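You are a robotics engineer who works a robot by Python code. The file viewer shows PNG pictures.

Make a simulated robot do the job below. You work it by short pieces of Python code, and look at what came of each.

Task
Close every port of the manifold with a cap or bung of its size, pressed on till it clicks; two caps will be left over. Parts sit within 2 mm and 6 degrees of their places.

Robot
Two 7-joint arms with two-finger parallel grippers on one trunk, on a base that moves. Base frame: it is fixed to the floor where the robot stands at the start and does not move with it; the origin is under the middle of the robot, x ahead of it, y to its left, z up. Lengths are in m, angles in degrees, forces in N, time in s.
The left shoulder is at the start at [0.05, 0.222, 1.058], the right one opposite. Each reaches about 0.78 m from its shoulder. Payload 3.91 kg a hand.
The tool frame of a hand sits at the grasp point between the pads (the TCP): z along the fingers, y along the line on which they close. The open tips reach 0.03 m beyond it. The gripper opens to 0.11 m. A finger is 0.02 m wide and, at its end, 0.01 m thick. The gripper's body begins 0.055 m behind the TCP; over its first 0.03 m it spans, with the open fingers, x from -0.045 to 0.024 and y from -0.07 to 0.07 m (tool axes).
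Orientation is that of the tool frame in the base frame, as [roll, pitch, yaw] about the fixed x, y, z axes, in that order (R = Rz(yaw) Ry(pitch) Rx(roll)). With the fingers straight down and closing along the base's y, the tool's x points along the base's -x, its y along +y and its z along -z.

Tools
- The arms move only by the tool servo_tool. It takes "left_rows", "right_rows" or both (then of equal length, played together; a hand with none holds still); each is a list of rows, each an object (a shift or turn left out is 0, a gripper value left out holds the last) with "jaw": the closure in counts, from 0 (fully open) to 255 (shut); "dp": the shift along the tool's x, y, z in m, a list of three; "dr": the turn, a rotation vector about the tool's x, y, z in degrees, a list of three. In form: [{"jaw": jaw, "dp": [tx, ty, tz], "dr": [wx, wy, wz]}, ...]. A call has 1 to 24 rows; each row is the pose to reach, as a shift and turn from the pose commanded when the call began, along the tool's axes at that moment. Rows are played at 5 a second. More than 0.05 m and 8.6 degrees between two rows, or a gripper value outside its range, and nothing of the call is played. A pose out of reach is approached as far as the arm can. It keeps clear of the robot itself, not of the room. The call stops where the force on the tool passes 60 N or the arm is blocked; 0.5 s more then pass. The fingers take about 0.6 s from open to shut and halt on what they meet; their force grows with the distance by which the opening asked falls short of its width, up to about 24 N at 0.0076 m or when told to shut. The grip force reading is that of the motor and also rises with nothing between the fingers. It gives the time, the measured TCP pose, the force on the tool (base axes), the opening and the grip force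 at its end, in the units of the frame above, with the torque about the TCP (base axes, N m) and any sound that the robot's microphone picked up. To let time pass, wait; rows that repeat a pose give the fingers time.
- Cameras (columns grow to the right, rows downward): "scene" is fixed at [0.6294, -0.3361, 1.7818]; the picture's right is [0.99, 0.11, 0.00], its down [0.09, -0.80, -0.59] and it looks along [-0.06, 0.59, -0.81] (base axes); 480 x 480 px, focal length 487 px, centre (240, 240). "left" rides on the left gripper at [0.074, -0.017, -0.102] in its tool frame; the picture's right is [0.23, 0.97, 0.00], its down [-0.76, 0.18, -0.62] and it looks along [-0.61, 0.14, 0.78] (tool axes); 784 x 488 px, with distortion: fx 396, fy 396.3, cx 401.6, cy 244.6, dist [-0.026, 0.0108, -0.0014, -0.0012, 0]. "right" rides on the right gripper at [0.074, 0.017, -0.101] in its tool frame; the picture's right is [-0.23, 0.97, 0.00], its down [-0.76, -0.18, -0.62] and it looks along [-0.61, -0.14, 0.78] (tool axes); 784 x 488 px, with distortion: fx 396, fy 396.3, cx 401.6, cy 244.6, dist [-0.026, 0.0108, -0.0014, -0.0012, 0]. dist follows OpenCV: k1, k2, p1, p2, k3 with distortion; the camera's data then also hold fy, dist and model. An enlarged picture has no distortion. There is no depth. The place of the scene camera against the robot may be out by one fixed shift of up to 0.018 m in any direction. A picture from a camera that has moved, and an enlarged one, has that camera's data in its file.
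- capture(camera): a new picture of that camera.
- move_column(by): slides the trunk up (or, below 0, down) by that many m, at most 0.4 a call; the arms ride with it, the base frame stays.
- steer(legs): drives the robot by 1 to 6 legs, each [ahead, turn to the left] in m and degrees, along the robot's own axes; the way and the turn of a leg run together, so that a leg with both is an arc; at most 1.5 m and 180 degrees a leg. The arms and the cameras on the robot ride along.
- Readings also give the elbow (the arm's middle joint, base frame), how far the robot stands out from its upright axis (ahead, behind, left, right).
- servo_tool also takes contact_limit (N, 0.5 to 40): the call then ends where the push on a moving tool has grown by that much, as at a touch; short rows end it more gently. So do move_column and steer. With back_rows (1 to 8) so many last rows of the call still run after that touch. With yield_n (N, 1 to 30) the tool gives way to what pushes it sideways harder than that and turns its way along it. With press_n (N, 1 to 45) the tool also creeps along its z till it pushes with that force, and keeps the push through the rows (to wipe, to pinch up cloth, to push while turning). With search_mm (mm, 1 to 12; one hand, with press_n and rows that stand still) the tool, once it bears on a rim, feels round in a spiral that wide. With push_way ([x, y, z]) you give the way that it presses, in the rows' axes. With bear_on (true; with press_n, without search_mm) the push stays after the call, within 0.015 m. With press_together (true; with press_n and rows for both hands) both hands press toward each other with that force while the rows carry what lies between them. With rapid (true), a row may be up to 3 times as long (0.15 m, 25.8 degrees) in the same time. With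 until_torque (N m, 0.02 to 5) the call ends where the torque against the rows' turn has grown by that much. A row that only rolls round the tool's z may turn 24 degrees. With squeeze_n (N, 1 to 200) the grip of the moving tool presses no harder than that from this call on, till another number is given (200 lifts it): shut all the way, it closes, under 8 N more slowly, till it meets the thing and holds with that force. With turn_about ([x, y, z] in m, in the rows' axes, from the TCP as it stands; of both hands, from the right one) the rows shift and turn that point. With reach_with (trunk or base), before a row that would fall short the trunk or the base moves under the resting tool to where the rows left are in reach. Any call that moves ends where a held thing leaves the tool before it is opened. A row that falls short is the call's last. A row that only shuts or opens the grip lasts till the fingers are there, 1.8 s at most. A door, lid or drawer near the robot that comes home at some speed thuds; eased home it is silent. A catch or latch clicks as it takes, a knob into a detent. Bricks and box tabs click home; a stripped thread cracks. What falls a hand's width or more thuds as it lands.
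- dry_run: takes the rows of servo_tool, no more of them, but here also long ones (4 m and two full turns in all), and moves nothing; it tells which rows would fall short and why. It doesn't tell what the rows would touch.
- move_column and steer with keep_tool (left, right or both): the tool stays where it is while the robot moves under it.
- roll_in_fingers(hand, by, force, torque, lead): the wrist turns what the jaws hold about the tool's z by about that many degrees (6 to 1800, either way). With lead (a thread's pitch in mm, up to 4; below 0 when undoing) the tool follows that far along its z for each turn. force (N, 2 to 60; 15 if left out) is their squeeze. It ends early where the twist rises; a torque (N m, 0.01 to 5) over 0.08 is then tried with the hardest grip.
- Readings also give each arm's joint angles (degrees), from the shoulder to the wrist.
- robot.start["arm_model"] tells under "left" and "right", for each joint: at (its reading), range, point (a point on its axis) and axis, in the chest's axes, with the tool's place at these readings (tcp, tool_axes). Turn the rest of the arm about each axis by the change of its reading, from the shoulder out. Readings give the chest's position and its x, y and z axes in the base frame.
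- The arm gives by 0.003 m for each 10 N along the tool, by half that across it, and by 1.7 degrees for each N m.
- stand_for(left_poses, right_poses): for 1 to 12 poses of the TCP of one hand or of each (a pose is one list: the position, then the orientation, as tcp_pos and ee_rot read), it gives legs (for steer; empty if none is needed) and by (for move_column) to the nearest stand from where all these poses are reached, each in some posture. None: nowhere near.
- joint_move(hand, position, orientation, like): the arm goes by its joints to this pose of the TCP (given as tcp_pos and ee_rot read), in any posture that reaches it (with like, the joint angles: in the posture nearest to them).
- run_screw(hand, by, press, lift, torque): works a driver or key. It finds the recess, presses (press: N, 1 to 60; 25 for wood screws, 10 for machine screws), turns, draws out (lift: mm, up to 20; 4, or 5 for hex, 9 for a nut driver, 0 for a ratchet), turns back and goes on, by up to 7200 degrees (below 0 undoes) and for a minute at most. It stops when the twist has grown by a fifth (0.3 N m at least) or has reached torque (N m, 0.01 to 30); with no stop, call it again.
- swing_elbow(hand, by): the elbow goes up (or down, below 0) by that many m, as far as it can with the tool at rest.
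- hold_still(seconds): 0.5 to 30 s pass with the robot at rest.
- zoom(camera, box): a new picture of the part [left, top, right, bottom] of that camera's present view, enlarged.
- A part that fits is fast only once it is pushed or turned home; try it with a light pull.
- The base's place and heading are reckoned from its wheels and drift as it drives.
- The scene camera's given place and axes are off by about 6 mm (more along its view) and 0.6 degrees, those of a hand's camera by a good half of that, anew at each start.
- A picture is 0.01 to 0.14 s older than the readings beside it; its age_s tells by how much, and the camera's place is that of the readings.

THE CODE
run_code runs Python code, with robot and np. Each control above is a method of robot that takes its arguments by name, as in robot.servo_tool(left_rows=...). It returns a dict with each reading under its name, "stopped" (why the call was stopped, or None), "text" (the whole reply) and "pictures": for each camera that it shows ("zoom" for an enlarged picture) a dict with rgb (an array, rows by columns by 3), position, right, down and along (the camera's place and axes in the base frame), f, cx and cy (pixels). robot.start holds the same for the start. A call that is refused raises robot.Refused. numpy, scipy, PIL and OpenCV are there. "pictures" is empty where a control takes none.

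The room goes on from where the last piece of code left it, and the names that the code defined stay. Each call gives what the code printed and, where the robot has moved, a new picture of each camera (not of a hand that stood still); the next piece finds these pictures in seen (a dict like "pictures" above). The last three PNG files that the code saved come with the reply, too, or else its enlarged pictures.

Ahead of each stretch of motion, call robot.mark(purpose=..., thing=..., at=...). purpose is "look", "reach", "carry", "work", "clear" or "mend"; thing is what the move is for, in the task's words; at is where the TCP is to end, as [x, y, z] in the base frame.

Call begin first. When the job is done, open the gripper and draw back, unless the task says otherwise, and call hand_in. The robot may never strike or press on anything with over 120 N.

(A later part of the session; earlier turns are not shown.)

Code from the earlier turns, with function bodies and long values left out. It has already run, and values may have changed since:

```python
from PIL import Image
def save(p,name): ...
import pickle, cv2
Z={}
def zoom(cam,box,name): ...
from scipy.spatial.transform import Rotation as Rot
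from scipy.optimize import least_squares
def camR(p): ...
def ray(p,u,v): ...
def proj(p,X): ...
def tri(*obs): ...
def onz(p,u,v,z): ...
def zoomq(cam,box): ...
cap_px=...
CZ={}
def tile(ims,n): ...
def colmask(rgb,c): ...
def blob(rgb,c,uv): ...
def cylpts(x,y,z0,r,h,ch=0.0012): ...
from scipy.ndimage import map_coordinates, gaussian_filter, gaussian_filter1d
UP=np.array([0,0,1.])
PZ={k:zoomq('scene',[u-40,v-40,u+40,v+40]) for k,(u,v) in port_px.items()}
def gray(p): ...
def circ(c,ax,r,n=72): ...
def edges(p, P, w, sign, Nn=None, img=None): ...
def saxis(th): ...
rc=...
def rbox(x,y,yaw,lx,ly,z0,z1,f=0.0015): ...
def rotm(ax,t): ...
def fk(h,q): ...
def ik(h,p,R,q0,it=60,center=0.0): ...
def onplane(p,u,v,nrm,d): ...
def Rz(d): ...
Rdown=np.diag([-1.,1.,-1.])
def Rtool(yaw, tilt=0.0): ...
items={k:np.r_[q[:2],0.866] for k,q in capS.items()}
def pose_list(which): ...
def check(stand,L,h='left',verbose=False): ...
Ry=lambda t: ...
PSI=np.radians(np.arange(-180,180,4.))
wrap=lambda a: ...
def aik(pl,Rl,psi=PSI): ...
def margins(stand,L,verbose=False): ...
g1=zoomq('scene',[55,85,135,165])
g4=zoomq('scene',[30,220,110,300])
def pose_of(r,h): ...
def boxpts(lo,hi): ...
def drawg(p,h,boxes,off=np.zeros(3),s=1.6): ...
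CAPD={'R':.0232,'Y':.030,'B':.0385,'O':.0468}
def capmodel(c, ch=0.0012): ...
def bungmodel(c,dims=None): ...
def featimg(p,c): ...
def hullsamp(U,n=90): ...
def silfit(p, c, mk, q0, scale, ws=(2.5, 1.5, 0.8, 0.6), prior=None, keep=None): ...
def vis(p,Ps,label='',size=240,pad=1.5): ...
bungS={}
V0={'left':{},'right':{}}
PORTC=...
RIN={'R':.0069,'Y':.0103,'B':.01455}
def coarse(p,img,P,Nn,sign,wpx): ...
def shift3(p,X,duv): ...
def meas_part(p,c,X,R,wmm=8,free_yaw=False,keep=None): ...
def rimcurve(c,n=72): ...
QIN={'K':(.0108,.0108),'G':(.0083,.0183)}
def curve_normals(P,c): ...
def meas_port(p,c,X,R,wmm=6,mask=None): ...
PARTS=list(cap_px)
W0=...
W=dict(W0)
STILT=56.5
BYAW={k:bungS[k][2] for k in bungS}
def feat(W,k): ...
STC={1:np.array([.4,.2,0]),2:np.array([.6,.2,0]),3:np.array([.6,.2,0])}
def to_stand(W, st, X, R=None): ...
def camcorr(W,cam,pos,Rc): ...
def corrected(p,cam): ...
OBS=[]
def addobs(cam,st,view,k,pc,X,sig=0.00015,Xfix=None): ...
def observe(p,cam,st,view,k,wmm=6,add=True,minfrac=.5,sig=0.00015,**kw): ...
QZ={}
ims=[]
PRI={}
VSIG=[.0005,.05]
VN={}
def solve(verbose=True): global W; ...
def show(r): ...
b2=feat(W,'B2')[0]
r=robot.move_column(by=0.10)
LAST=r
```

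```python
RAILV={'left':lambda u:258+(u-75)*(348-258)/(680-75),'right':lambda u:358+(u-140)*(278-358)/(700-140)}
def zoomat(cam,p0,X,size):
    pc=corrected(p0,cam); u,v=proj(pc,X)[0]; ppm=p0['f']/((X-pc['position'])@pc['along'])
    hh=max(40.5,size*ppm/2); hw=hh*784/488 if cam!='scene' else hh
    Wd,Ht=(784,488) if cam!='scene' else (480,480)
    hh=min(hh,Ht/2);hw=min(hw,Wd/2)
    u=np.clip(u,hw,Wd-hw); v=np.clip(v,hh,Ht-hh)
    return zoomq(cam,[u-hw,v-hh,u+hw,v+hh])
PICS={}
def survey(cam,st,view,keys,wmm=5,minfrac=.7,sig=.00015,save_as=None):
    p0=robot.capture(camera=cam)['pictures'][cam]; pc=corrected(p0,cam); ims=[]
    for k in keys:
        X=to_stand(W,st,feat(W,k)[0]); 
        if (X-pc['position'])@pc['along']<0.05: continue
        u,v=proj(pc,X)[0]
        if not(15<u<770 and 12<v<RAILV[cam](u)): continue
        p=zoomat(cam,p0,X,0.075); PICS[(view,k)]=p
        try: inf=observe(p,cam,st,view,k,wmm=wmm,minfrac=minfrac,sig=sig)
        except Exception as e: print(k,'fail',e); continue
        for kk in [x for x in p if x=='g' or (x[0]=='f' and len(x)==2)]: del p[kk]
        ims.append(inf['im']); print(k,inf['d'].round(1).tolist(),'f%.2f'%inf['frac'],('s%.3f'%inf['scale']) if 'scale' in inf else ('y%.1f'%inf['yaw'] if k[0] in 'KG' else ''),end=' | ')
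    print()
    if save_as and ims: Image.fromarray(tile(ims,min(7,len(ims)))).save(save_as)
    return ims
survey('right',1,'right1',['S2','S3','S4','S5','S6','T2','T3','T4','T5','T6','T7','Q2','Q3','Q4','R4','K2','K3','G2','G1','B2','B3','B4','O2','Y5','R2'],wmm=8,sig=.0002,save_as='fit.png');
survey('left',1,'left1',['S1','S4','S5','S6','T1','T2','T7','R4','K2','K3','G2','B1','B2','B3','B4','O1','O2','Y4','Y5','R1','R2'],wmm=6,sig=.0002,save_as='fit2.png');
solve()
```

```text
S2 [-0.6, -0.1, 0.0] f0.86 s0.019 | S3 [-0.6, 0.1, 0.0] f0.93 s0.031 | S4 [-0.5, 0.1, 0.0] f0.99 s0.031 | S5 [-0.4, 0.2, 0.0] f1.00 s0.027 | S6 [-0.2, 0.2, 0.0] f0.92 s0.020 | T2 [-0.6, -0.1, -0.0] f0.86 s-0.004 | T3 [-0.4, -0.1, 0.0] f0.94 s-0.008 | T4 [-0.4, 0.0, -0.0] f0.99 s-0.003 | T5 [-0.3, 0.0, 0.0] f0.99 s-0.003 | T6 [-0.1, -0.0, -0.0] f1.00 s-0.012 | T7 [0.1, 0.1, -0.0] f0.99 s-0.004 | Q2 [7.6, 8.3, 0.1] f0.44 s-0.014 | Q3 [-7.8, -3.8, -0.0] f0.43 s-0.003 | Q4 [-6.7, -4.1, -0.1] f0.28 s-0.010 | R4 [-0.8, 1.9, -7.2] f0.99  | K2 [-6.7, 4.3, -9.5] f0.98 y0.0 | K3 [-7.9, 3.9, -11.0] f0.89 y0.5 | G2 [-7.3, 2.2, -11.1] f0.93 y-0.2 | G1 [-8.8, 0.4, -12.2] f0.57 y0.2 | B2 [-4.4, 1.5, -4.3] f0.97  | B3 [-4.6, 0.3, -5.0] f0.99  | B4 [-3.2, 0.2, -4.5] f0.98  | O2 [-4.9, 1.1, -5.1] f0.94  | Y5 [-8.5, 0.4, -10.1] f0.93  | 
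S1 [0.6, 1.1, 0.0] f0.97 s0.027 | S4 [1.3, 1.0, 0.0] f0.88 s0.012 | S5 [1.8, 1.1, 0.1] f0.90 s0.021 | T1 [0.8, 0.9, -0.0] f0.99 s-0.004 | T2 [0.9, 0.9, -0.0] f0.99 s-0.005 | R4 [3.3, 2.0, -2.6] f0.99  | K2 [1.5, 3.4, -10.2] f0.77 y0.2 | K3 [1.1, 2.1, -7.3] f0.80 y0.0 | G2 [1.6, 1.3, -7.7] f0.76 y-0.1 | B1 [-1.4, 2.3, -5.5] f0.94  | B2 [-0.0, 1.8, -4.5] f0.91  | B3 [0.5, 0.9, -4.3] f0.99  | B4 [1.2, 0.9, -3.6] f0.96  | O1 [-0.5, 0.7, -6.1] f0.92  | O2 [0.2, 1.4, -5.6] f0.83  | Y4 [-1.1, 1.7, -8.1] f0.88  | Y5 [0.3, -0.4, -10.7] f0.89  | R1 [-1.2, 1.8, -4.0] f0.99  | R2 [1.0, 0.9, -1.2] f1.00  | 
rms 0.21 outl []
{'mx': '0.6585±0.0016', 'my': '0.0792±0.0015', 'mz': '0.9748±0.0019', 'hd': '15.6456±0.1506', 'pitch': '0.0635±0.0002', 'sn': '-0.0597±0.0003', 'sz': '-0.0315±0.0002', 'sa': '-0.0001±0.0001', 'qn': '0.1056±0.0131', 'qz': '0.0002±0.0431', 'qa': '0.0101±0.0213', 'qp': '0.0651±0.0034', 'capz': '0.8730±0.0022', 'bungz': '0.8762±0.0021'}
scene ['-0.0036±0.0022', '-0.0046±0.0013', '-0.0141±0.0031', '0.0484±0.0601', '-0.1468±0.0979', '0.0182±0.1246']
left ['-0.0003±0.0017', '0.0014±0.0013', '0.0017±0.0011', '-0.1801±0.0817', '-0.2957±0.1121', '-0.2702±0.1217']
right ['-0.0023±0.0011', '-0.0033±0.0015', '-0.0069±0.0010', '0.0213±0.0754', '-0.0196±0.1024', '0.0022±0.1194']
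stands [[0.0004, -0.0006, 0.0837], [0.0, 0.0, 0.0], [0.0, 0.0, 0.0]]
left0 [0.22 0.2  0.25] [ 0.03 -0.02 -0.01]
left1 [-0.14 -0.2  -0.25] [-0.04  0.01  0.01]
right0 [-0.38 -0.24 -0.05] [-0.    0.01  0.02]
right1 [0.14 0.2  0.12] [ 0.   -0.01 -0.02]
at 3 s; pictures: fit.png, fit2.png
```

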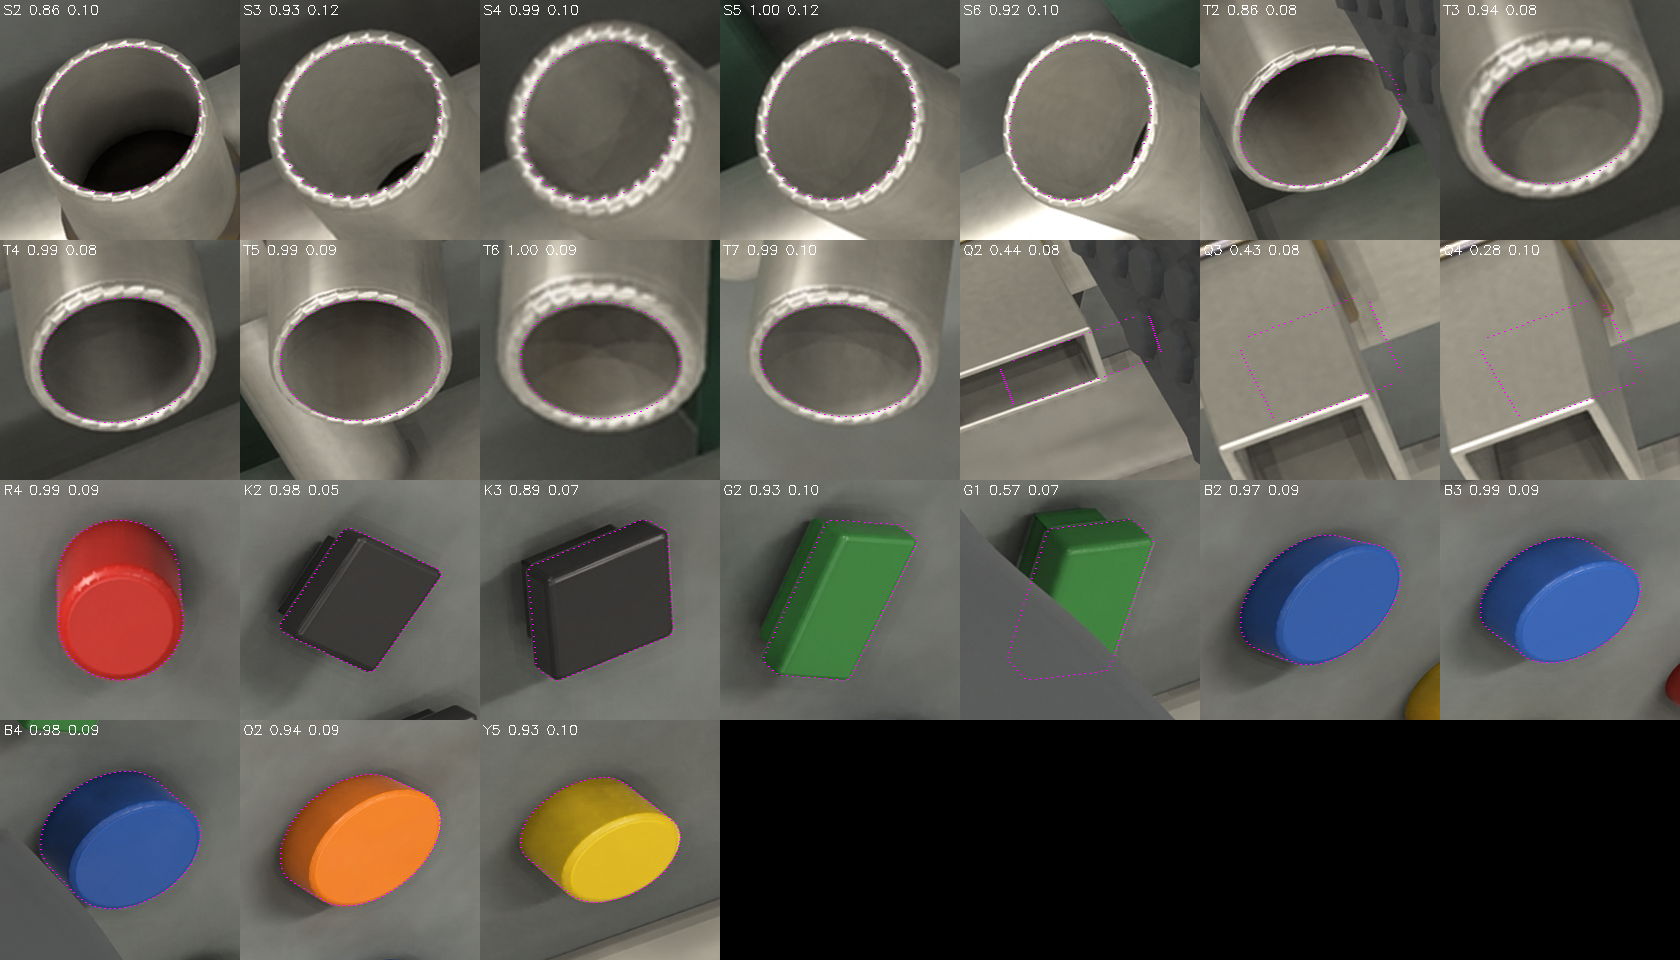

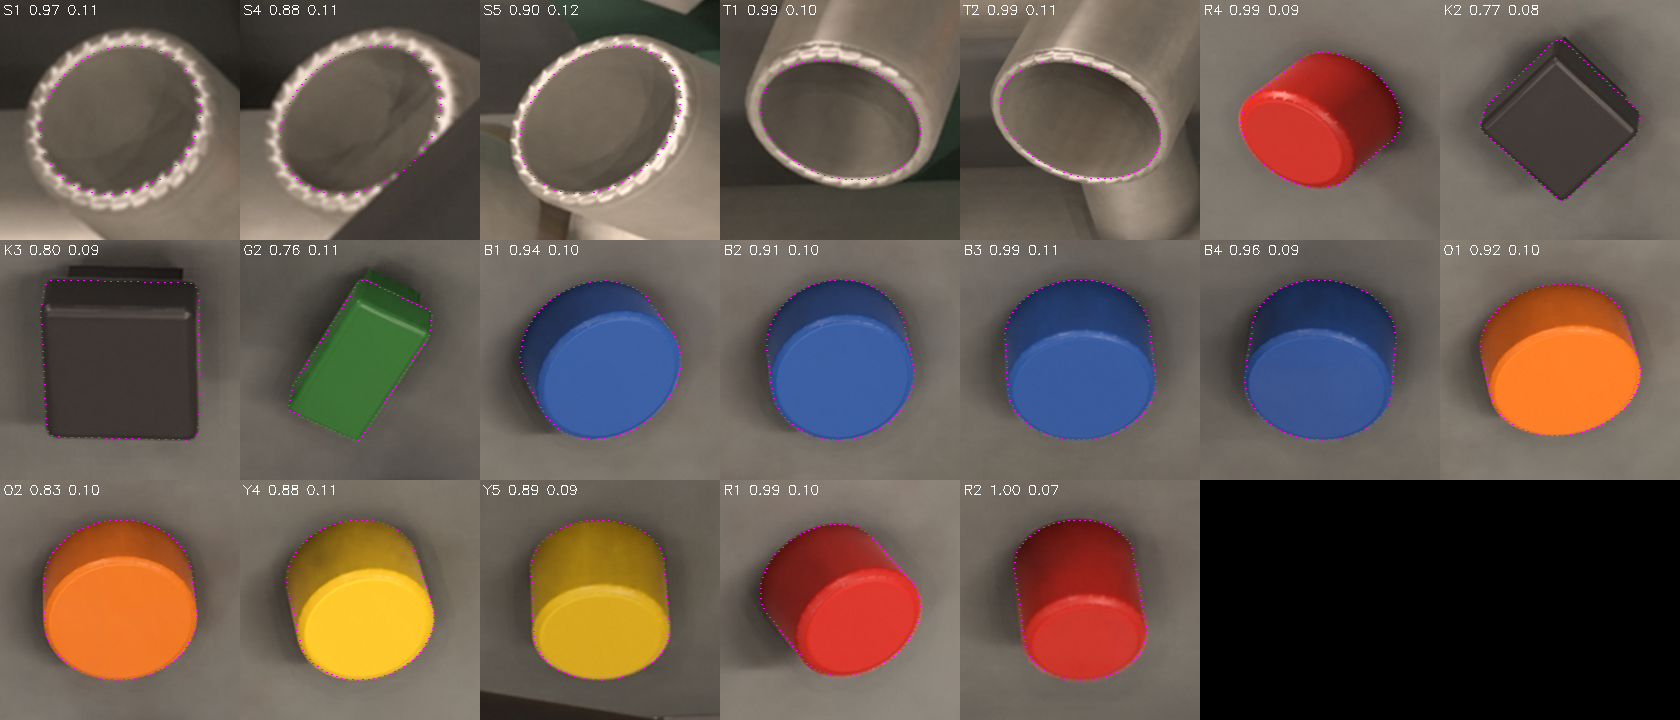

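```python
W['qz']=0.02;W['qn']=0.0995;W['qa']=0.0;W['qp']=0.0635
ims=[]
for k in ['Q2','Q3','Q4']:
    inf=observe(PICS[('right1',k)],'right',1,'right1',k,wmm=8,minfrac=.65,sig=.0002); ims.append(inf['im']); print(k,inf['d'],inf['scale'],inf['frac'])
solve()
Image.fromarray(tile(ims,3)).save('fit.png')
# sizes again, from the corrected scene camera
for k in ['R4','R1','R2','Y4','Y5','B2','B3','O2']:
    pc=corrected(CZ[k],'scene'); X,_=feat(W,k)
    q,inf=silfit(pc,k[0],lambda q:cylpts(q[0],q[1],X[2]-q[3],q[2],q[3]),[X[0],X[1],CAPD[k[0]]/2,.021],[.001]*4,ws=(.8,.6,.5)); print(k,'D %.2f H %.2f'%(q[2]*2000,q[3]*1000))
for k in ['T2','T3','T4','Q3','Q4','Q5']:
    inf=observe({**PZ,**QZ}[k],'scene',0,'scene0',k,wmm=1,add=False); print(k,inf['scale'])
for k,(n,pts) in rc.items():
    P=np.array([onz(corrected(Z[n],'scene'),u,v,W['mz']+W['qz']) for u,v in pts]); print(k,np.linalg.norm(P-np.roll(P,-1,0),axis=1)*1000)
```

```text
Q2 [ 0.0794 -0.1318 -0.0546] -0.0219729574667464 1.0
Q3 [-0.0504 -0.107  -0.0988] -0.033169203112039095 1.0
Q4 [-0.1168 -0.0942 -0.1041] -0.03280451108823641 1.0
rms 0.21 outl []
{'mx': '0.6584±0.0016', 'my': '0.0792±0.0015', 'mz': '0.9748±0.0019', 'hd': '15.6410±0.1504', 'pitch': '0.0635±0.0002', 'sn': '-0.0597±0.0003', 'sz': '-0.0315±0.0002', 'sa': '-0.0001±0.0001', 'qn': '0.0993±0.0004', 'qz': '0.0205±0.0002', 'qa': '0.0001±0.0001', 'qp': '0.0635±0.0002', 'capz': '0.8731±0.0022', 'bungz': '0.8762±0.0021'}
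scene ['-0.0036±0.0022', '-0.0044±0.0012', '-0.0139±0.0031', '0.0616±0.0528', '-0.1501±0.0977', '0.0239±0.1240']
left ['-0.0003±0.0017', '0.0015±0.0013', '0.0016±0.0011', '-0.1731±0.0803', '-0.2912±0.1117', '-0.2665±0.1214']
right ['-0.0023±0.0011', '-0.0033±0.0015', '-0.0069±0.0010', '0.0223±0.0750', '-0.0182±0.1024', '0.0034±0.1194']
stands [[0.0004, -0.0006, 0.0851], [0.0, 0.0, 0.0], [0.0, 0.0, 0.0]]
left0 [0.21 0.21 0.25] [ 0.03 -0.02 -0.01]
left1 [-0.14 -0.2  -0.25] [-0.04  0.01  0.01]
right0 [-0.37 -0.24 -0.05] [0.   0.01 0.02]
right1 [0.13 0.21 0.12] [-0.   -0.01 -0.02]
R4 D 23.55 H 20.76
R1 D 22.98 H 21.15
R2 D 23.12 H 21.01
Y4 D 30.39 H 21.28
Y5 D 30.36 H 21.16
B2 D 38.69 H 21.14
B3 D 38.78 H 20.90
O2 D 47.37 H 20.82
T2 0.004015181017582224
T3 0.0019821321454419915
T4 0.004306675156119362
Q3 -0.02656661927399024
Q4 -0.027023572084951764
Q5 -0.019763262606980636
Q1 [23.7226 24.3851 23.8173 24.7315]
Q2 [18.8565 39.165  19.1571 39.4205]
Q3 [24.1804 24.0159 24.5404 24.234 ]
Q4 [24.1541 24.2064 24.0798 24.12  ]
Q5 [19.0511 39.6653 19.0465 39.2181]
Q6 [24.3159 24.4462 24.1739 24.3543]
Q7 [18.9437 39.2984 18.9247 39.1466]
at 3 s; pictures: fit.png
```

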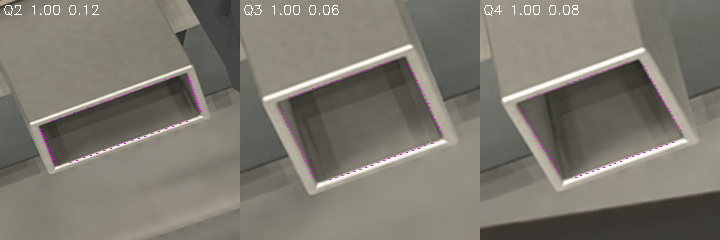

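```python
CAPD={'R':.0234,'Y':.0304,'B':.0388,'O':.0473}; QIN={'K':(.0105,.0105),'G':(.008,.018)}; RIN={'R':.0069,'Y':.01035,'B':.0146}
BUNG={'K':[.0263,.0263,.0106],'G':[.0413,.0213,.0106]}
from scipy.spatial.transform import Slerp
def jawc(w): return int(np.clip(round(255*(1-w/0.11)),0,255))
def smooth(x): x=np.clip(x,0,1); return x*x*(3-2*x)
def plan(p0,R0,pts,R1,blend=0.05,rot=(0.,1.),vmax=0.046,wmax=7.8,n=None,Rmid=None):
    P=[np.array(p0,float)]+[np.array(p,float) for p in pts]; C=[P[0]]
    for i in range(1,len(P)-1):
        b=blend[i-1] if hasattr(blend,'__len__') else blend
        a=P[i-1]-P[i]; c=P[i+1]-P[i]; la,lc=np.linalg.norm(a),np.linalg.norm(c)
        s=P[i]+a/la*min(b,la*(.9 if i==1 else .5)); e=P[i]+c/lc*min(b,lc*(.9 if i==len(P)-2 else .5))
        C+=list(np.linspace(C[-1],s,40)[1:]); C+=[(1-t)**2*s+2*t*(1-t)*P[i]+t*t*e for t in np.linspace(0,1,40)[1:]]
    C+=list(np.linspace(C[-1],P[-1],60)[1:]); C=np.array(C)
    ds=np.linalg.norm(np.diff(C,axis=0),axis=1)+1e-9; s=np.r_[0,np.cumsum(ds)]; u=s/s[-1]
    x=np.clip((u-rot[0])/(rot[1]-rot[0]),0,1); fr=0.5*x+0.5*smooth(x)
    Rs=Slerp([0,1] if Rmid is None else [0,.5,1],Rot.from_matrix([R0,R1] if Rmid is None else [R0,Rmid,R1]))
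    RR=Rs(fr); da=np.degrees((RR[:-1].inv()*RR[1:]).magnitude())
    cost=np.r_[0,np.cumsum(np.maximum(ds/vmax,da/wmax))]; T=cost[-1]
    ramp=1.6
    nn=n or max(2,int(np.ceil(T+ramp))); tt=np.linspace(0,nn,400); v=np.clip(np.minimum(tt,nn-tt)/min(ramp,nn/2),0,1); prog=np.r_[0,np.cumsum((v[1:]+v[:-1])/2)]; prog*=T/prog[-1]
    c=np.interp(np.arange(1,nn+1),tt,prog)
    pos=np.c_[[np.interp(c,cost,C[:,j]) for j in range(3)]].T
    return list(zip(pos,Rs(np.clip(np.interp(c,cost,fr),0,1)).as_matrix()))
def torows(p0,R0,poses,jaw=None):
    rows=[]
    for i,(p,R) in enumerate(poses):
        row={'dp':(R0.T@(p-p0)).round(5).tolist(),'dr':Rot.from_matrix(R0.T@R).as_rotvec(degrees=True).round(3).tolist()}
        j=jaw[i] if isinstance(jaw,(list,tuple)) else jaw
        if j is not None: row['jaw']=int(j)
        rows.append(row)
    return rows
CMD={h:pose_of(LAST,h) for h in('left','right')}
CMD['left']=(np.array([0.3240,0.3622,1.2600]),CMD['left'][1])
ST=1
def F(k): return to_stand(W,ST,*feat(W,k))
X,_=F('B2'); Rg=Rtool(15.6); Xs,Rs_=F('S2'); Rins=Rs_@Rdown
seq=[(X+[0,0,.06],Rg),(X+[0,0,.016],Rg),(X+[0,0,.10],Rg),(Xs-Rins[:,2]*.07,Rins),(Xs-Rins[:,2]*.02,Rins),(F('S6')[0]-Rins[:,2]*.07,Rins),(F('R4')[0]+[0,0,.02],Rg),(F('R1')[0]+[0,0,.02],Rtool(30))]
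d=robot.dry_run(left_rows=torows(*CMD['left'],seq)); print(d)
pk=np.array([0.30,-0.38,1.20])
d=robot.dry_run(right_rows=torows(*CMD['right'],[(pk,Rtool(0))])); print(d['text'])
margins((0.056,0,0,1.159),{str(i):s for i,s in enumerate(seq)},True);
```

```text
{'stopped': None, 'text': 'left hand would fall short: row 4, 5, 6, 7, 8 (row 4: joint 1, 2 at its end (1 is at the shoulder); short by 0.027 m and 4.0 degrees; another posture of the arm reaches the last pose; with reach_with the robot looks for a place from which the rows are in reach)', 'left hand would fall short': 'row 4, 5, 6, 7, 8 (row 4: joint 1, 2 at its end (1 is at the shoulder); short by 0.027 m and 4.0 degrees; another posture of the arm reaches the last pose; with reach_with the robot looks for a place from which the rows are in reach)', 'pictures': {}}
right hand would fall short: row 1 (row 1: joint 1, 6 at its end (1 is at the shoulder); short by 0.07 m and 0.0 degrees; another posture of the arm reaches the last pose; with reach_with the robot looks for a place from which the rows are in reach)
0 ('d 0.472 m 35', [99.0, 71.0, -109.0, 81.0, 95.0, -80.0, 25.0], [0.22, 0.5, 1.17], 'span', [(-156, 116), (112, 164)])
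1 ('d 0.478 m 39', [86.0, 70.0, -100.0, 79.0, 91.0, -76.0, 24.0], [0.23, 0.5, 1.15], 'span', [(-152, 119), (124, 164)])
2 ('d 0.471 m 30', [110.0, 70.0, -117.0, 81.0, 98.0, -84.0, 24.0], [0.22, 0.5, 1.19], 'span', [(-160, 112), (104, 160)])
3 ('d 0.299 m 17', [15.0, -3.0, -27.0, 127.0, -32.0, -94.0, 28.0], [0.2, 0.2, 0.88], 'span', [(-16, 144)])
4 ('d 0.338 m 26', [18.0, 4.0, -27.0, 118.0, -25.0, -88.0, 35.0], [0.22, 0.23, 0.88], 'span', [(-16, 140)])
5 ('d 0.502 m 10', [77.0, -13.0, -89.0, 70.0, 21.0, -97.0, 96.0], [0.38, 0.14, 1.1], 'span', [(32, 128)])
6 ('d 0.499 m 36', [86.0, 13.0, -99.0, 71.0, 90.0, -79.0, 75.0], [0.4, 0.27, 1.14], 'span', [(32, 148)])
7 ('d 0.552 m 38', [89.0, 76.0, -109.0, 48.0, 103.0, -75.0, 0.0], [0.2, 0.51, 1.15], 'span', [(-156, 124), (140, 164)])
at 3 s; pictures: scene
```

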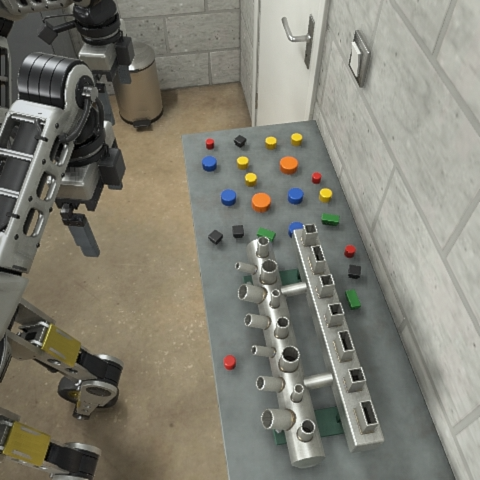

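```python
ch=np.array([0.056,0,1.159])
tgt=X+[0,0,.085]
Q,mg,El,d=aik(tgt-ch,Rg); mg=np.where(Q[...,5]<0,mg,-99)
qa=np.array(LAST['left_joint angles'])
for ps in (76,84,92):
    j=np.argmin(np.abs(np.degrees(PSI)-ps)); i=mg[:,j].argmax(); qb=Q[i,j]; print(ps,qb.round(0),mg[i,j])
    for t in np.linspace(0,1,7):
        x,R,P,_=fk('left',np.radians(qa+(qb-qa)*t)); print('   ',(x+ch).round(3),R[:,2].round(2),(P[3]+ch).round(2))
for pk in [(0.36,-0.30,1.15),(0.33,-0.36,1.1),(0.30,-0.36,1.05),(0.40,-0.36,1.15)]:
    print(pk,robot.dry_run(right_rows=torows(*CMD['right'],[(np.array(pk),Rtool(0))]))['text'])
```

```text
76 [ 62.  69. -53.  81.  79. -98.  24.] 16.825244206149506
    [0.324 0.363 1.26 ] [ 0.  0. -1.] [0.07 0.46 1.34]
    [0.342 0.427 1.228] [ 0.08 -0.08 -0.99] [0.07 0.49 1.29]
    [0.363 0.476 1.177] [ 0.12 -0.14 -0.98] [0.08 0.51 1.24]
    [0.39  0.503 1.116] [ 0.11 -0.17 -0.98] [0.1  0.52 1.2 ]
    [0.424 0.509 1.053] [ 0.08 -0.16 -0.98] [0.13 0.52 1.16]
    [0.463 0.496 0.998] [ 0.03 -0.11 -0.99] [0.17 0.51 1.13]
    [0.505 0.472 0.958] [ 0. -0. -1.] [0.22 0.49 1.11]
84 [ 75.  71. -72.  81.  85. -93.  25.] 22.04594829913269
    [0.324 0.363 1.26 ] [ 0.  0. -1.] [0.07 0.46 1.34]
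    [0.34  0.429 1.225] [ 0.08 -0.1  -0.99] [0.06 0.49 1.29]
    [0.359 0.478 1.171] [ 0.12 -0.18 -0.98] [0.07 0.51 1.24]
    [0.387 0.502 1.106] [ 0.12 -0.22 -0.97] [0.09 0.52 1.2 ]
    [0.423 0.504 1.043] [ 0.08 -0.21 -0.97] [0.13 0.52 1.16]
    [0.463 0.49  0.991] [ 0.03 -0.14 -0.99] [0.17 0.51 1.14]
    [0.505 0.472 0.958] [ 0. -0. -1.] [0.22 0.5  1.14]
92 [ 91.  72. -93.  81.  91. -88.  25.] 27.3191134738818
    [0.324 0.363 1.26 ] [ 0.  0. -1.] [0.07 0.46 1.34]
    [0.337 0.432 1.222] [ 0.09 -0.13 -0.99] [0.06 0.49 1.29]
    [0.356 0.479 1.161] [ 0.13 -0.23 -0.96] [0.06 0.51 1.24]
    [0.386 0.498 1.092] [ 0.12 -0.28 -0.95] [0.09 0.52 1.19]
    [0.424 0.493 1.029] [ 0.08 -0.27 -0.96] [0.13 0.52 1.16]
    [0.465 0.479 0.982] [ 0.03 -0.18 -0.98] [0.17 0.51 1.15]
    [0.505 0.472 0.958] [-0. -0. -1.] [0.22 0.5  1.16]
(0.36, -0.3, 1.15) every row is in reach
(0.33, -0.36, 1.1) every row is in reach
(0.3, -0.36, 1.05) every row is in reach
(0.4, -0.36, 1.15) every row is in reach
at 3 s; pictures: scene
```

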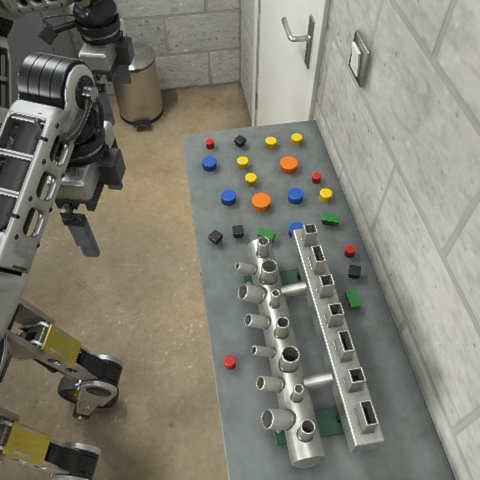

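```python
KEYS=['clock','left_tcp_pos','left_ee_rot','left_wrist_force','left_torque','left_gripper_width','left_finger_force','left_joint angles','left_elbow','chest position','robot x, y, heading']
LOG=[]
def brief(r):
    skip=('right_','trunk travel','stands out','chest axes','left_elbow','robot x')
    print(' ; '.join(l.replace('left_','') for l in r['text'].split('\n') if not l.startswith(skip)), '| STOP: %s'%r['stopped'] if r['stopped'] else '')
def run(h,poses,jaw=None,dry=True,quiet=False,**kw):
    global LAST
    rows=torows(*CMD[h],poses,jaw)
    if dry:
        d=robot.dry_run(**{h+'_rows':rows})
        if 'every row is in reach' not in d['text']: raise RuntimeError(d['text'])
    r=robot.servo_tool(**{h+'_rows':rows},**kw); LAST=r; LOG.append(r)
    CMD[h]=pose_of(r,h) if (r['stopped'] or 'press_n' in kw or 'yield_n' in kw) else poses[-1]
    if not quiet: brief(r)
    return r
pk=np.array([0.33,-0.40,1.12])
robot.mark(purpose='clear',thing='manifold',at=pk.tolist())
r=run('right',plan(*CMD['right'],[(0.39,-0.25,1.2),pk],Rtool(0),blend=0.15)); print(r['right_tcp_pos'],r['right_elbow'],r['right_joint angles'])
robot.mark(purpose='reach',thing='blue cap',at=(X+[0,0,0.017]).round(3).tolist())
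def eul(R): return Rot.from_matrix(R).as_euler('xyz',degrees=True).round(3).tolist()
r=robot.joint_move(hand='left',position=tgt.round(4).tolist(),orientation=eul(Rg),like=[91,72,-93,81,91,-88,25]); LAST=r; CMD['left']=(tgt,Rg); show(r); print(tgt)
```

```text
Traceback (most recent call last):
  File "code24", line 18, in <module>
    r=run('right',plan(*CMD['right'],[(0.39,-0.25,1.2),pk],Rtool(0),blend=0.15)); print(r['right_tcp_pos'],r['right_elbow'],r['right_joint angles'])
  File "code24", line 11, in run
    if 'every row is in reach' not in d['text']: raise RuntimeError(d['text'])
                                                 ^^^^^^^^^^^^^^^^^^^^^^^^^^^^^
RuntimeError: right hand would fall short: row 12, 13 (row 12: joint 1, 6 at its end (1 is at the shoulder); short by 0.018 m and 0.0 degrees; another posture of the arm reaches the last pose; with reach_with the robot looks for a place from which the rows are in reach)
at 3 s; pictures: scene
```

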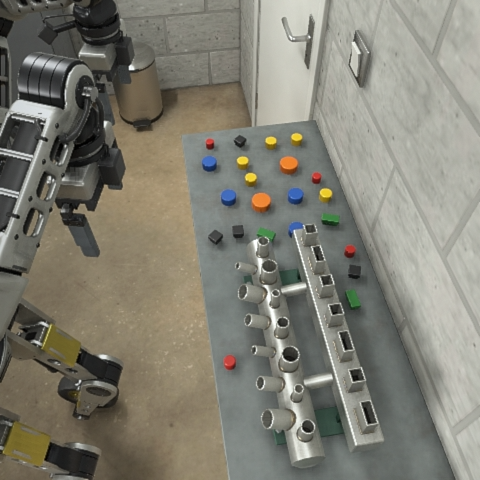

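```python
pk=np.array([0.33,-0.37,1.09])
robot.mark(purpose='clear',thing='manifold',at=pk.tolist())
r=run('right',plan(*CMD['right'],[pk],Rtool(0))); print(r['right_tcp_pos'],r['right_elbow'],r['right_joint angles'])
robot.mark(purpose='reach',thing='blue cap',at=(X+[0,0,0.017]).round(3).tolist())
def eul(R): return Rot.from_matrix(R).as_euler('xyz',degrees=True).round(3).tolist()
r=robot.joint_move(hand='left',position=tgt.round(4).tolist(),orientation=eul(Rg),like=[91,72,-93,81,91,-88,25]); LAST=r; CMD['left']=(tgt,Rg); show(r); print(tgt)
```

```text
clock: 6.0 ; tcp_pos: [0.3235, 0.3611, 1.2608] ; ee_rot: [180.0, 0.0, -179.9] ; wrist_force: [-0.2, -0.2, -0.1] ; torque: [0.02, 0.01, -0.01] ; gripper_width: 0.1097 ; finger_force: 0.1 ; joint angles: [15.6, 126.7, 18.1, 104.4, 136.4, -109.7, 23.9] ; right joints allow a turn about the tool's z of: [130.0, -210.0] ; chest position: [0.0558, 0.0006, 1.1585] 
[0.3313, -0.3719, 1.0888] [0.1152, -0.5189, 1.1614] [115.3, 92.0, -87.0, 126.9, 107.3, -112.7, 38.5]
clock: 9.6
left_tcp_pos: [0.5062, 0.4717, 0.9586]
left_ee_rot: [179.8, -0.1, -164.4]
left_wrist_force: [-0.2, -0.8, 0.4]
left_torque: [0.0, -0.01, -0.01]
left_gripper_width: 0.1097
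left_finger_force: 0.1
left_joint angles: [85.7, 71.3, -86.7, 80.6, 88.7, -89.2, 25.0]
left_elbow: [0.2203, 0.4953, 1.1516]
right_tcp_pos: [0.3309, -0.3714, 1.0891]
right_ee_rot: [180.0, 0.1, 180.0]
right_wrist_force: [0.8, -1.1, 0.5]
right_torque: [-0.01, 0.02, -0.02]
right_gripper_width: 0.11
right_finger_force: 0.1
right_joint angles: [126.3, 92.1, -98.2, 127.3, 106.9, -112.8, 38.7]
right_elbow: [0.1152, -0.5189, 1.1614]
trunk travel left (down, up): [-0.4, 0.082]
robot x, y, heading: [0.0556, -0.0013, 0.0]
stands out: [0.499, 0.293, 0.553, 0.582]
chest position: [0.0547, 0.0007, 1.16]
chest axes: [[1.0, 0.0001, 0.0], [-0.0001, 1.0, 0.0], [0.0, 0.0, 1.0]]
[0.5055 0.4718 0.9581]
at 10 s; pictures: scene, right, left
```

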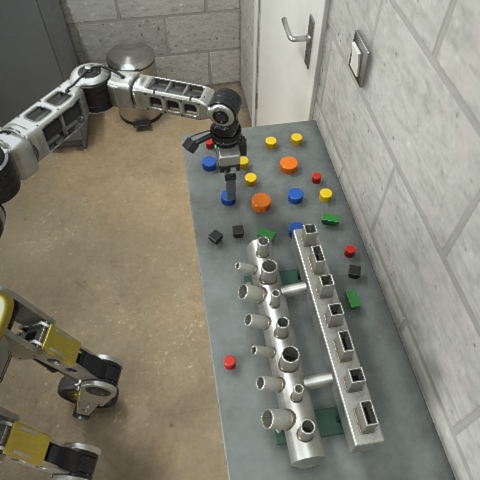

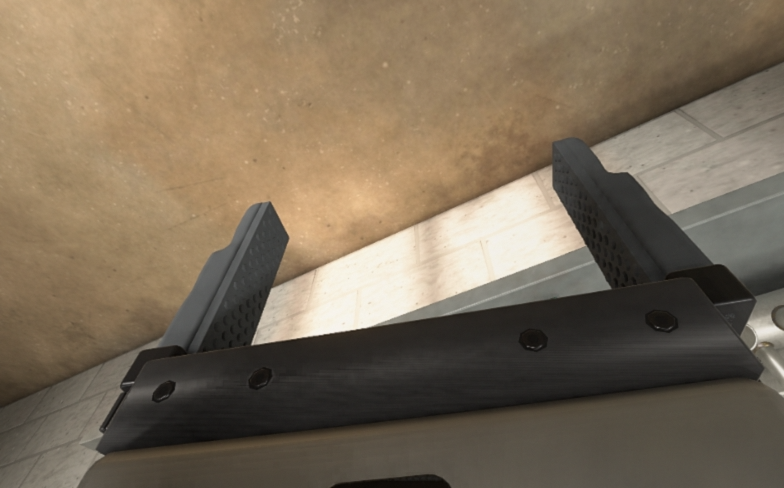

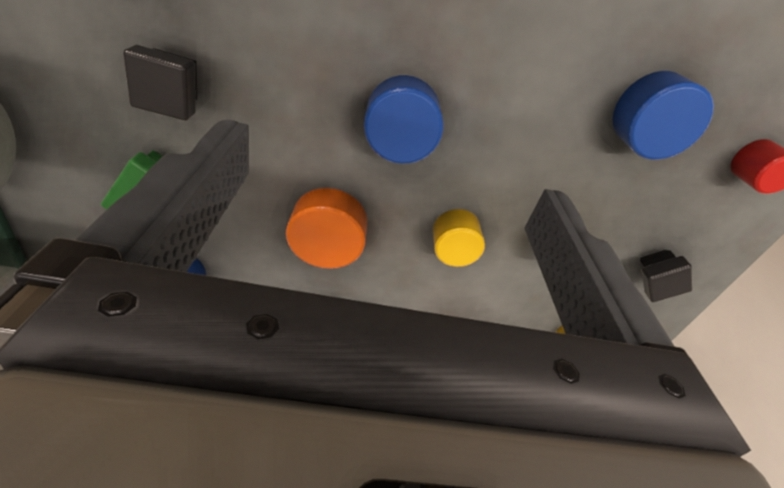

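```python
survey('left',1,'left2',['K3','B2','B1','R1','K1','O2','Y4'],wmm=5,minfrac=.65,sig=.00012,save_as='fit.png');
solve()
# nominal mount from readings
def toolcam(p,r):
    t,R=pose_of(r,'left'); return R.T@(np.array(p['position'])-t),R.T@camR(p)
c=robot.capture(camera='left'); p0=c['pictures']['left']; print(c.keys()); 
print(toolcam(p0,LAST)); print(toolcam(robot.start['pictures']['left'],robot.start))
fa=zoomq('left',[170,105,300,186]); fb=zoomq('left',[480,170,610,251])
print(fa['position'],fb['position'],p0['position'])
def toolpic(p):
    q=dict(p); pos,Rc=camcorr(W,'left',TCAM,RCAM); q.update(position=pos,right=Rc[:,0],down=Rc[:,1],along=Rc[:,2],raw=(TCAM,RCAM)); return q
TCAM,RCAM=toolcam(p0,LAST)
ims=[]
for p,sy in ((fa,-1),(fb,1)):
    im=np.clip(255*(np.asarray(p['rgb'])/255.)**.6,0,255).astype(np.uint8).copy()
    U=proj(toolpic(p),np.array([[.01,sy*.0549,.0],[.01,sy*.0549,.03],[-.01,sy*.0549,.03],[-.01,sy*.0549,0.]]))
    cv2.polylines(im,[U.round().astype(np.int32)],False,(255,0,0),1); ims.append(im); print(U)
Image.fromarray(np.hstack(ims)).save('tips.png')
```

```text
K3 [5.4, 3.8, -4.7] f0.79 y-0.0 | B2 [-0.2, 1.1, 2.4] f0.96  | B1 [-0.7, 0.9, 2.9] f0.97  | K1 [-2.7, 0.3, 0.4] f0.96 y0.2 | O2 [-0.3, 0.6, 3.2] f0.93  | Y4 [-0.5, 0.6, 2.7] f0.96  | 
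rms 0.25 outl []
{'mx': '0.6607±0.0013', 'my': '0.0795±0.0014', 'mz': '0.9718±0.0013', 'hd': '15.6551±0.1300', 'pitch': '0.0640±0.0001', 'sn': '-0.0602±0.0002', 'sz': '-0.0318±0.0002', 'sa': '-0.0001±0.0001', 'qn': '0.1001±0.0002', 'qz': '0.0206±0.0002', 'qa': '0.0001±0.0001', 'qp': '0.0640±0.0001', 'capz': '0.8693±0.0014', 'bungz': '0.8724±0.0014'}
scene ['-0.0019±0.0019', '-0.0039±0.0012', '-0.0187±0.0024', '0.0613±0.0493', '-0.1591±0.0837', '0.0126±0.1077']
left ['0.0023±0.0012', '0.0010±0.0012', '0.0011±0.0010', '-0.1469±0.0695', '-0.2967±0.0849', '-0.2793±0.1023']
right ['-0.0023±0.0011', '-0.0039±0.0015', '-0.0075±0.0009', '0.0246±0.0715', '-0.0194±0.0844', '0.0031±0.1004']
stands [[0.0002, -0.0006, 0.056], [0.0, 0.0, 0.0], [0.0, 0.0, 0.0]]
left0 [ 0.2   0.26 -0.12] [ 0.03 -0.   -0.02]
left1 [ 0.04 -0.18 -0.19] [-0.03 -0.01 -0.01]
left2 [-0.21 -0.04  0.31] [-0.01 -0.    0.03]
right0 [-0.43 -0.25 -0.34] [-0.    0.02  0.03]
right1 [0.16 0.22 0.41] [ 0.   -0.02 -0.03]
dict_keys(['stopped', 'text', 'taken', 'pictures'])
(array([ 0.0751, -0.017 , -0.1012]), array([[ 0.228 , -0.7626, -0.6053],
       [ 0.9737,  0.1792,  0.1409],
       [ 0.001 , -0.6215,  0.7834]]))
(array([ 0.0752, -0.0176, -0.1021]), array([[ 0.2261, -0.7619, -0.607 ],
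       [ 0.9741,  0.1764,  0.1414],
       [-0.0007, -0.6232,  0.7821]]))
[0.4387 0.4348 1.0599] [0.4387 0.4348 1.0599] [0.4387 0.4348 1.0599]
[[271.8538 385.0415]
 [468.9803 138.1283]
 [471.7688 437.9175]
 [294.4063 717.1258]]
[[524.0582 421.9231]
 [373.7663 133.7495]
 [244.9288 376.8532]
 [360.4861 680.7449]]
at 10 s; pictures: fit.png, tips.png
```

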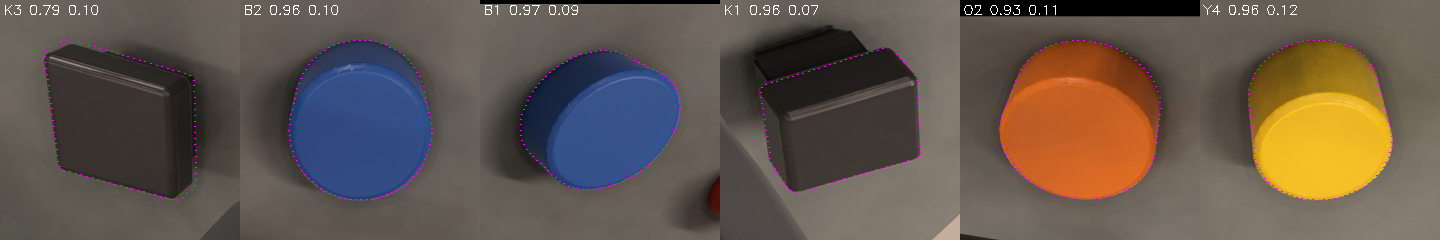

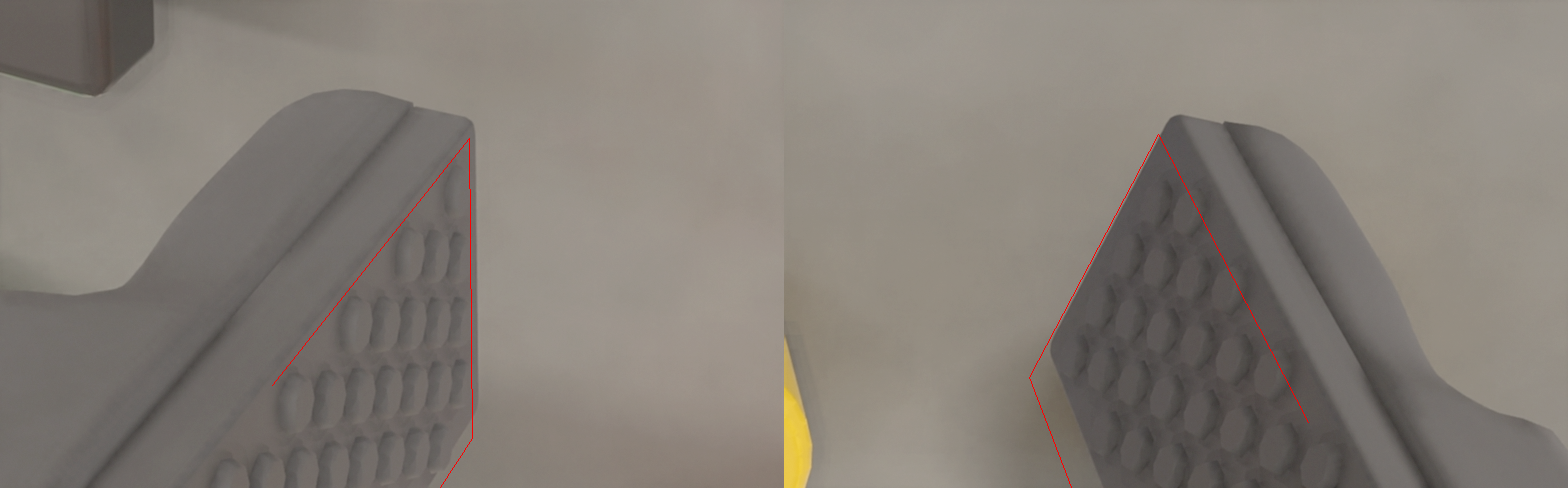

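```python
a_=np.radians(13.17); t_=np.radians(38.58)
al=np.array([-np.sin(t_)*np.cos(a_),np.sin(t_)*np.sin(a_),np.cos(t_)]); rt=np.array([np.sin(a_),np.cos(a_),0]); RCAM=np.c_[rt,np.cross(al,rt),al]; TCAM=np.array([.074,-.0173,-.1017]); print(RCAM)
def campose(p):
    R=camR(p)@RCAM.T; return np.array(p['position'])-R@TCAM,R
t,R=campose(p0); print(t,eul(R)); t,R=campose(robot.start['pictures']['left']); print(t,eul(R))
for nm,p,uv,pt in [('ta',fa,(474,118),(.01,-.0549,.03)),('tb',fa,(478,409),(-.01,-.0549,.03)),('tc',fb,(391,111),(.01,.0549,.03)),('td',fb,(263,349),(-.01,.0549,.03))]:
    pc=toolpic(p); o,d=ray(pc,*uv); addobs('left',0,'tool',nm,pc,o+d,sig=.0003,Xfix=np.array(pt))
VSIG=[.0003,.04]
solve()
for k in ['R4','R1','Y4','Y5','B2','B3','O2']:
    pc=corrected(CZ[k],'scene'); X,_=feat(W,k)
    q,inf=silfit(pc,k[0],lambda q:cylpts(q[0],q[1],X[2]-q[3],q[2],q[3]),[X[0],X[1],CAPD[k[0]]/2,.021],[.001]*4,ws=(.8,.6,.5)); print(k,'D %.2f H %.2f'%(q[2]*2000,q[3]*1000),end=' | ')
for k in ['B2','Y4','O2']:
    pc=corrected(PICS[('left2',k)],'left'); X,_=F(k)
    q,inf=silfit(pc,k[0],lambda q:cylpts(q[0],q[1],X[2]-q[3],q[2],q[3]),[X[0],X[1],CAPD[k[0]]/2,.021],[.001]*4,ws=(.8,.6,.5)); print(k,'D %.2f H %.2f'%(q[2]*2000,q[3]*1000),end=' | ')
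print(F('B2')[0])
```

```text
[[ 0.2278 -0.7612 -0.6072]
 [ 0.9737  0.1781  0.1421]
 [ 0.     -0.6236  0.7817]]
[0.5049 0.4714 0.9579] [179.893, -0.237, -164.392]
[0.2668 0.3618 1.1606] [179.97, 0.063, 179.995]
rms 0.32 outl []
{'mx': '0.6609±0.0009', 'my': '0.0788±0.0008', 'mz': '0.9713±0.0006', 'hd': '15.5979±0.1063', 'pitch': '0.0640±0.0001', 'sn': '-0.0602±0.0001', 'sz': '-0.0318±0.0002', 'sa': '-0.0001±0.0001', 'qn': '0.1002±0.0002', 'qz': '0.0206±0.0002', 'qa': '0.0001±0.0001', 'qp': '0.0641±0.0001', 'capz': '0.8688±0.0006', 'bungz': '0.8719±0.0006'}
scene ['-0.0022±0.0016', '-0.0032±0.0011', '-0.0192±0.0015', '0.0603±0.0466', '-0.1256±0.0702', '0.0603±0.0885']
left ['0.0021±0.0004', '0.0009±0.0004', '0.0015±0.0004', '-0.1471±0.0593', '-0.3236±0.0665', '-0.2328±0.0805']
right ['-0.0026±0.0006', '-0.0042±0.0008', '-0.0073±0.0006', '0.0245±0.0655', '-0.0526±0.0682', '0.0484±0.0804']
stands [[0.0001, -0.0005, 0.0546], [0.0, 0.0, 0.0], [0.0, 0.0, 0.0]]
left0 [ 0.12  0.22 -0.06] [ 0.03 -0.01 -0.  ]
left1 [-0.01 -0.08 -0.07] [-0.03  0.   -0.01]
left2 [-0.13 -0.07  0.19] [-0.01 -0.    0.02]
right0 [-0.24 -0.17 -0.27] [-0.01  0.03  0.02]
right1 [0.14 0.16 0.29] [ 0.01 -0.03 -0.02]
tool [-0.06 -0.06  0.06] [ 0.   -0.    0.01]
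R4 D 23.75 H 20.93 | R1 D 23.18 H 21.32 | Y4 D 30.65 H 21.43 | Y5 D 30.63 H 21.27 | B2 D 39.04 H 21.30 | B3 D 39.12 H 21.05 | O2 D 47.76 H 21.00 | B2 D 39.62 H 19.93 | Y4 D 31.14 H 20.34 | O2 D 48.09 H 20.33 | [0.5069 0.475  0.8688]
at 10 s; pictures: none, as the robot has not moved
```

```python
CAPD={'R':.0237,'Y':.0308,'B':.0393,'O':.0478}; CAPH=.0205
def sync(p=None):
    p=p or robot.capture(camera='left')['pictures']['left']; return campose(p)
X,_=F('B2'); g=X+[0,0,0.014]
robot.mark(purpose='reach',thing='blue cap',at=g.round(4).tolist())
ps=plan(*CMD['left'],[g+[0,0,0.03],g],Rg,blend=0.02,vmax=0.025)
jo=jawc(CAPD['B']+0.02)
r=run('left',ps+[ps[-1]],jaw=[jo]*len(ps)+[255])
print(r['pictures'].keys()); t,R=sync(); print(t-g,eul(R))
```

```text
clock: 11.9 ; tcp_pos: [0.506, 0.4752, 0.8826] ; ee_rot: [179.8, -0.1, -164.4] ; wrist_force: [0.7, -0.9, 0.1] ; torque: [-0.01, -0.02, 0.01] ; gripper_width: 0.0377 ; finger_force: 24.2 ; joint angles: [76.5, 69.6, -88.4, 77.3, 87.7, -78.3, 23.6] ; left joints allow a turn about the tool's z of: [190.0, -140.0] ; chest position: [0.0548, 0.0007, 1.16] 
dict_keys([])
[-0.0027 -0.     -0.0002] [179.8, -0.109, -164.431]
at 12 s; pictures: scene, left
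```

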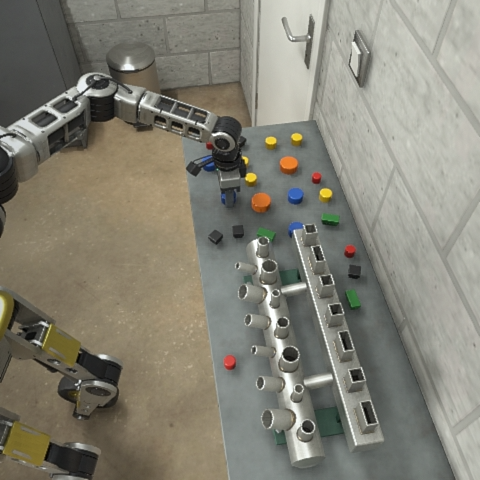

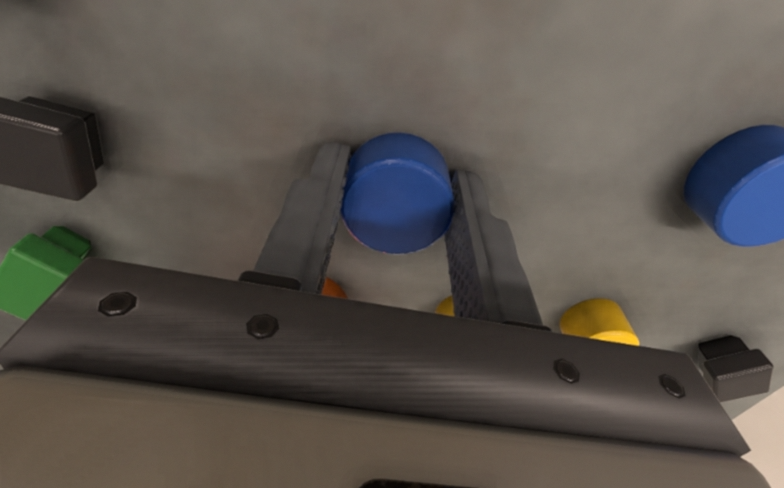

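```python
def inhand(c,ztop=0.016,yaw=0.,p=None,wmm=4):
    X0=np.array([0,0,ztop]); Rl=Rdown@Rz(yaw)
    if p is None:
        pn=dict(seen_left); u,v=proj(toolpic(pn),X0+[0,0,.008])[0]; p=zoomq('left',[u-125,v-78,u+125,v+78])
    pc=toolpic(p); inf=meas_part(pc,c,X0,Rl,wmm,free_yaw=c in 'KG')
    o=pc['position']; d=inf['X']-o
    inf['Xz']=o+d*(ztop-o[2])/d[2]; inf['Xy']=o+d*(0-o[1])/d[1]; inf['p']=p
    inf['im']=vis(pc,[inf['P']],'%s %.2f %.2f'%(c,inf['frac'],inf['rms']),size=480)
    return inf
seen_left=seen['left']
ih=inhand('B'); print(ih['X'],ih['Xz'],ih['frac'])
Image.fromarray(ih['im']).save('ih.png')
survey('left',1,'left3',['K3','B1','K1'],wmm=5,minfrac=.65,sig=.00012,save_as='fit.png');
for i in range(2): print(robot.capture(camera='left')['pictures']['left']['position'])
VSIG=[.0008,.08]; solve()
```

```text
[-0.0022  0.0004  0.0128] [-0.0043  0.0008  0.016 ] 0.7555555555555555
K3 [2.2, 0.6, -2.8] f0.62 y0.0 | 
[0.4379 0.4381 0.9844]
[0.4379 0.4381 0.9844]
rms 0.27 outl []
{'mx': '0.6601±0.0013', 'my': '0.0794±0.0011', 'mz': '0.9719±0.0010', 'hd': '15.6251±0.1244', 'pitch': '0.0639±0.0002', 'sn': '-0.0601±0.0002', 'sz': '-0.0317±0.0002', 'sa': '-0.0001±0.0001', 'qn': '0.1000±0.0003', 'qz': '0.0206±0.0002', 'qa': '0.0001±0.0001', 'qp': '0.0639±0.0002', 'capz': '0.8696±0.0011', 'bungz': '0.8726±0.0011'}
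scene ['-0.0026±0.0018', '-0.0039±0.0012', '-0.0177±0.0024', '0.0555±0.0490', '-0.1377±0.0819', '0.0362±0.1036']
left ['0.0020±0.0007', '0.0009±0.0007', '0.0015±0.0007', '-0.1585±0.0835', '-0.3118±0.0947', '-0.2460±0.0953']
right ['-0.0021±0.0010', '-0.0040±0.0011', '-0.0070±0.0009', '0.0176±0.0832', '-0.0397±0.0922', '0.0273±0.1026']
stands [[0.0006, -0.0006, 0.0561], [0.0, 0.0, 0.0], [0.0, 0.0, 0.0]]
left0 [ 0.19  0.38 -0.21] [ 0.04  0.   -0.01]
left1 [ 0.15 -0.01 -0.32] [-0.04 -0.01 -0.01]
left2 [-0.28 -0.23  0.64] [-0.03 -0.01  0.04]
right0 [-0.79 -0.32 -0.33] [0.   0.01 0.03]
right1 [0.12 0.26 0.47] [-0.   -0.01 -0.04]
tool [-0.08  0.01  0.14] [-0.01 -0.01  0.02]
at 12 s; pictures: ih.png, fit.png
```

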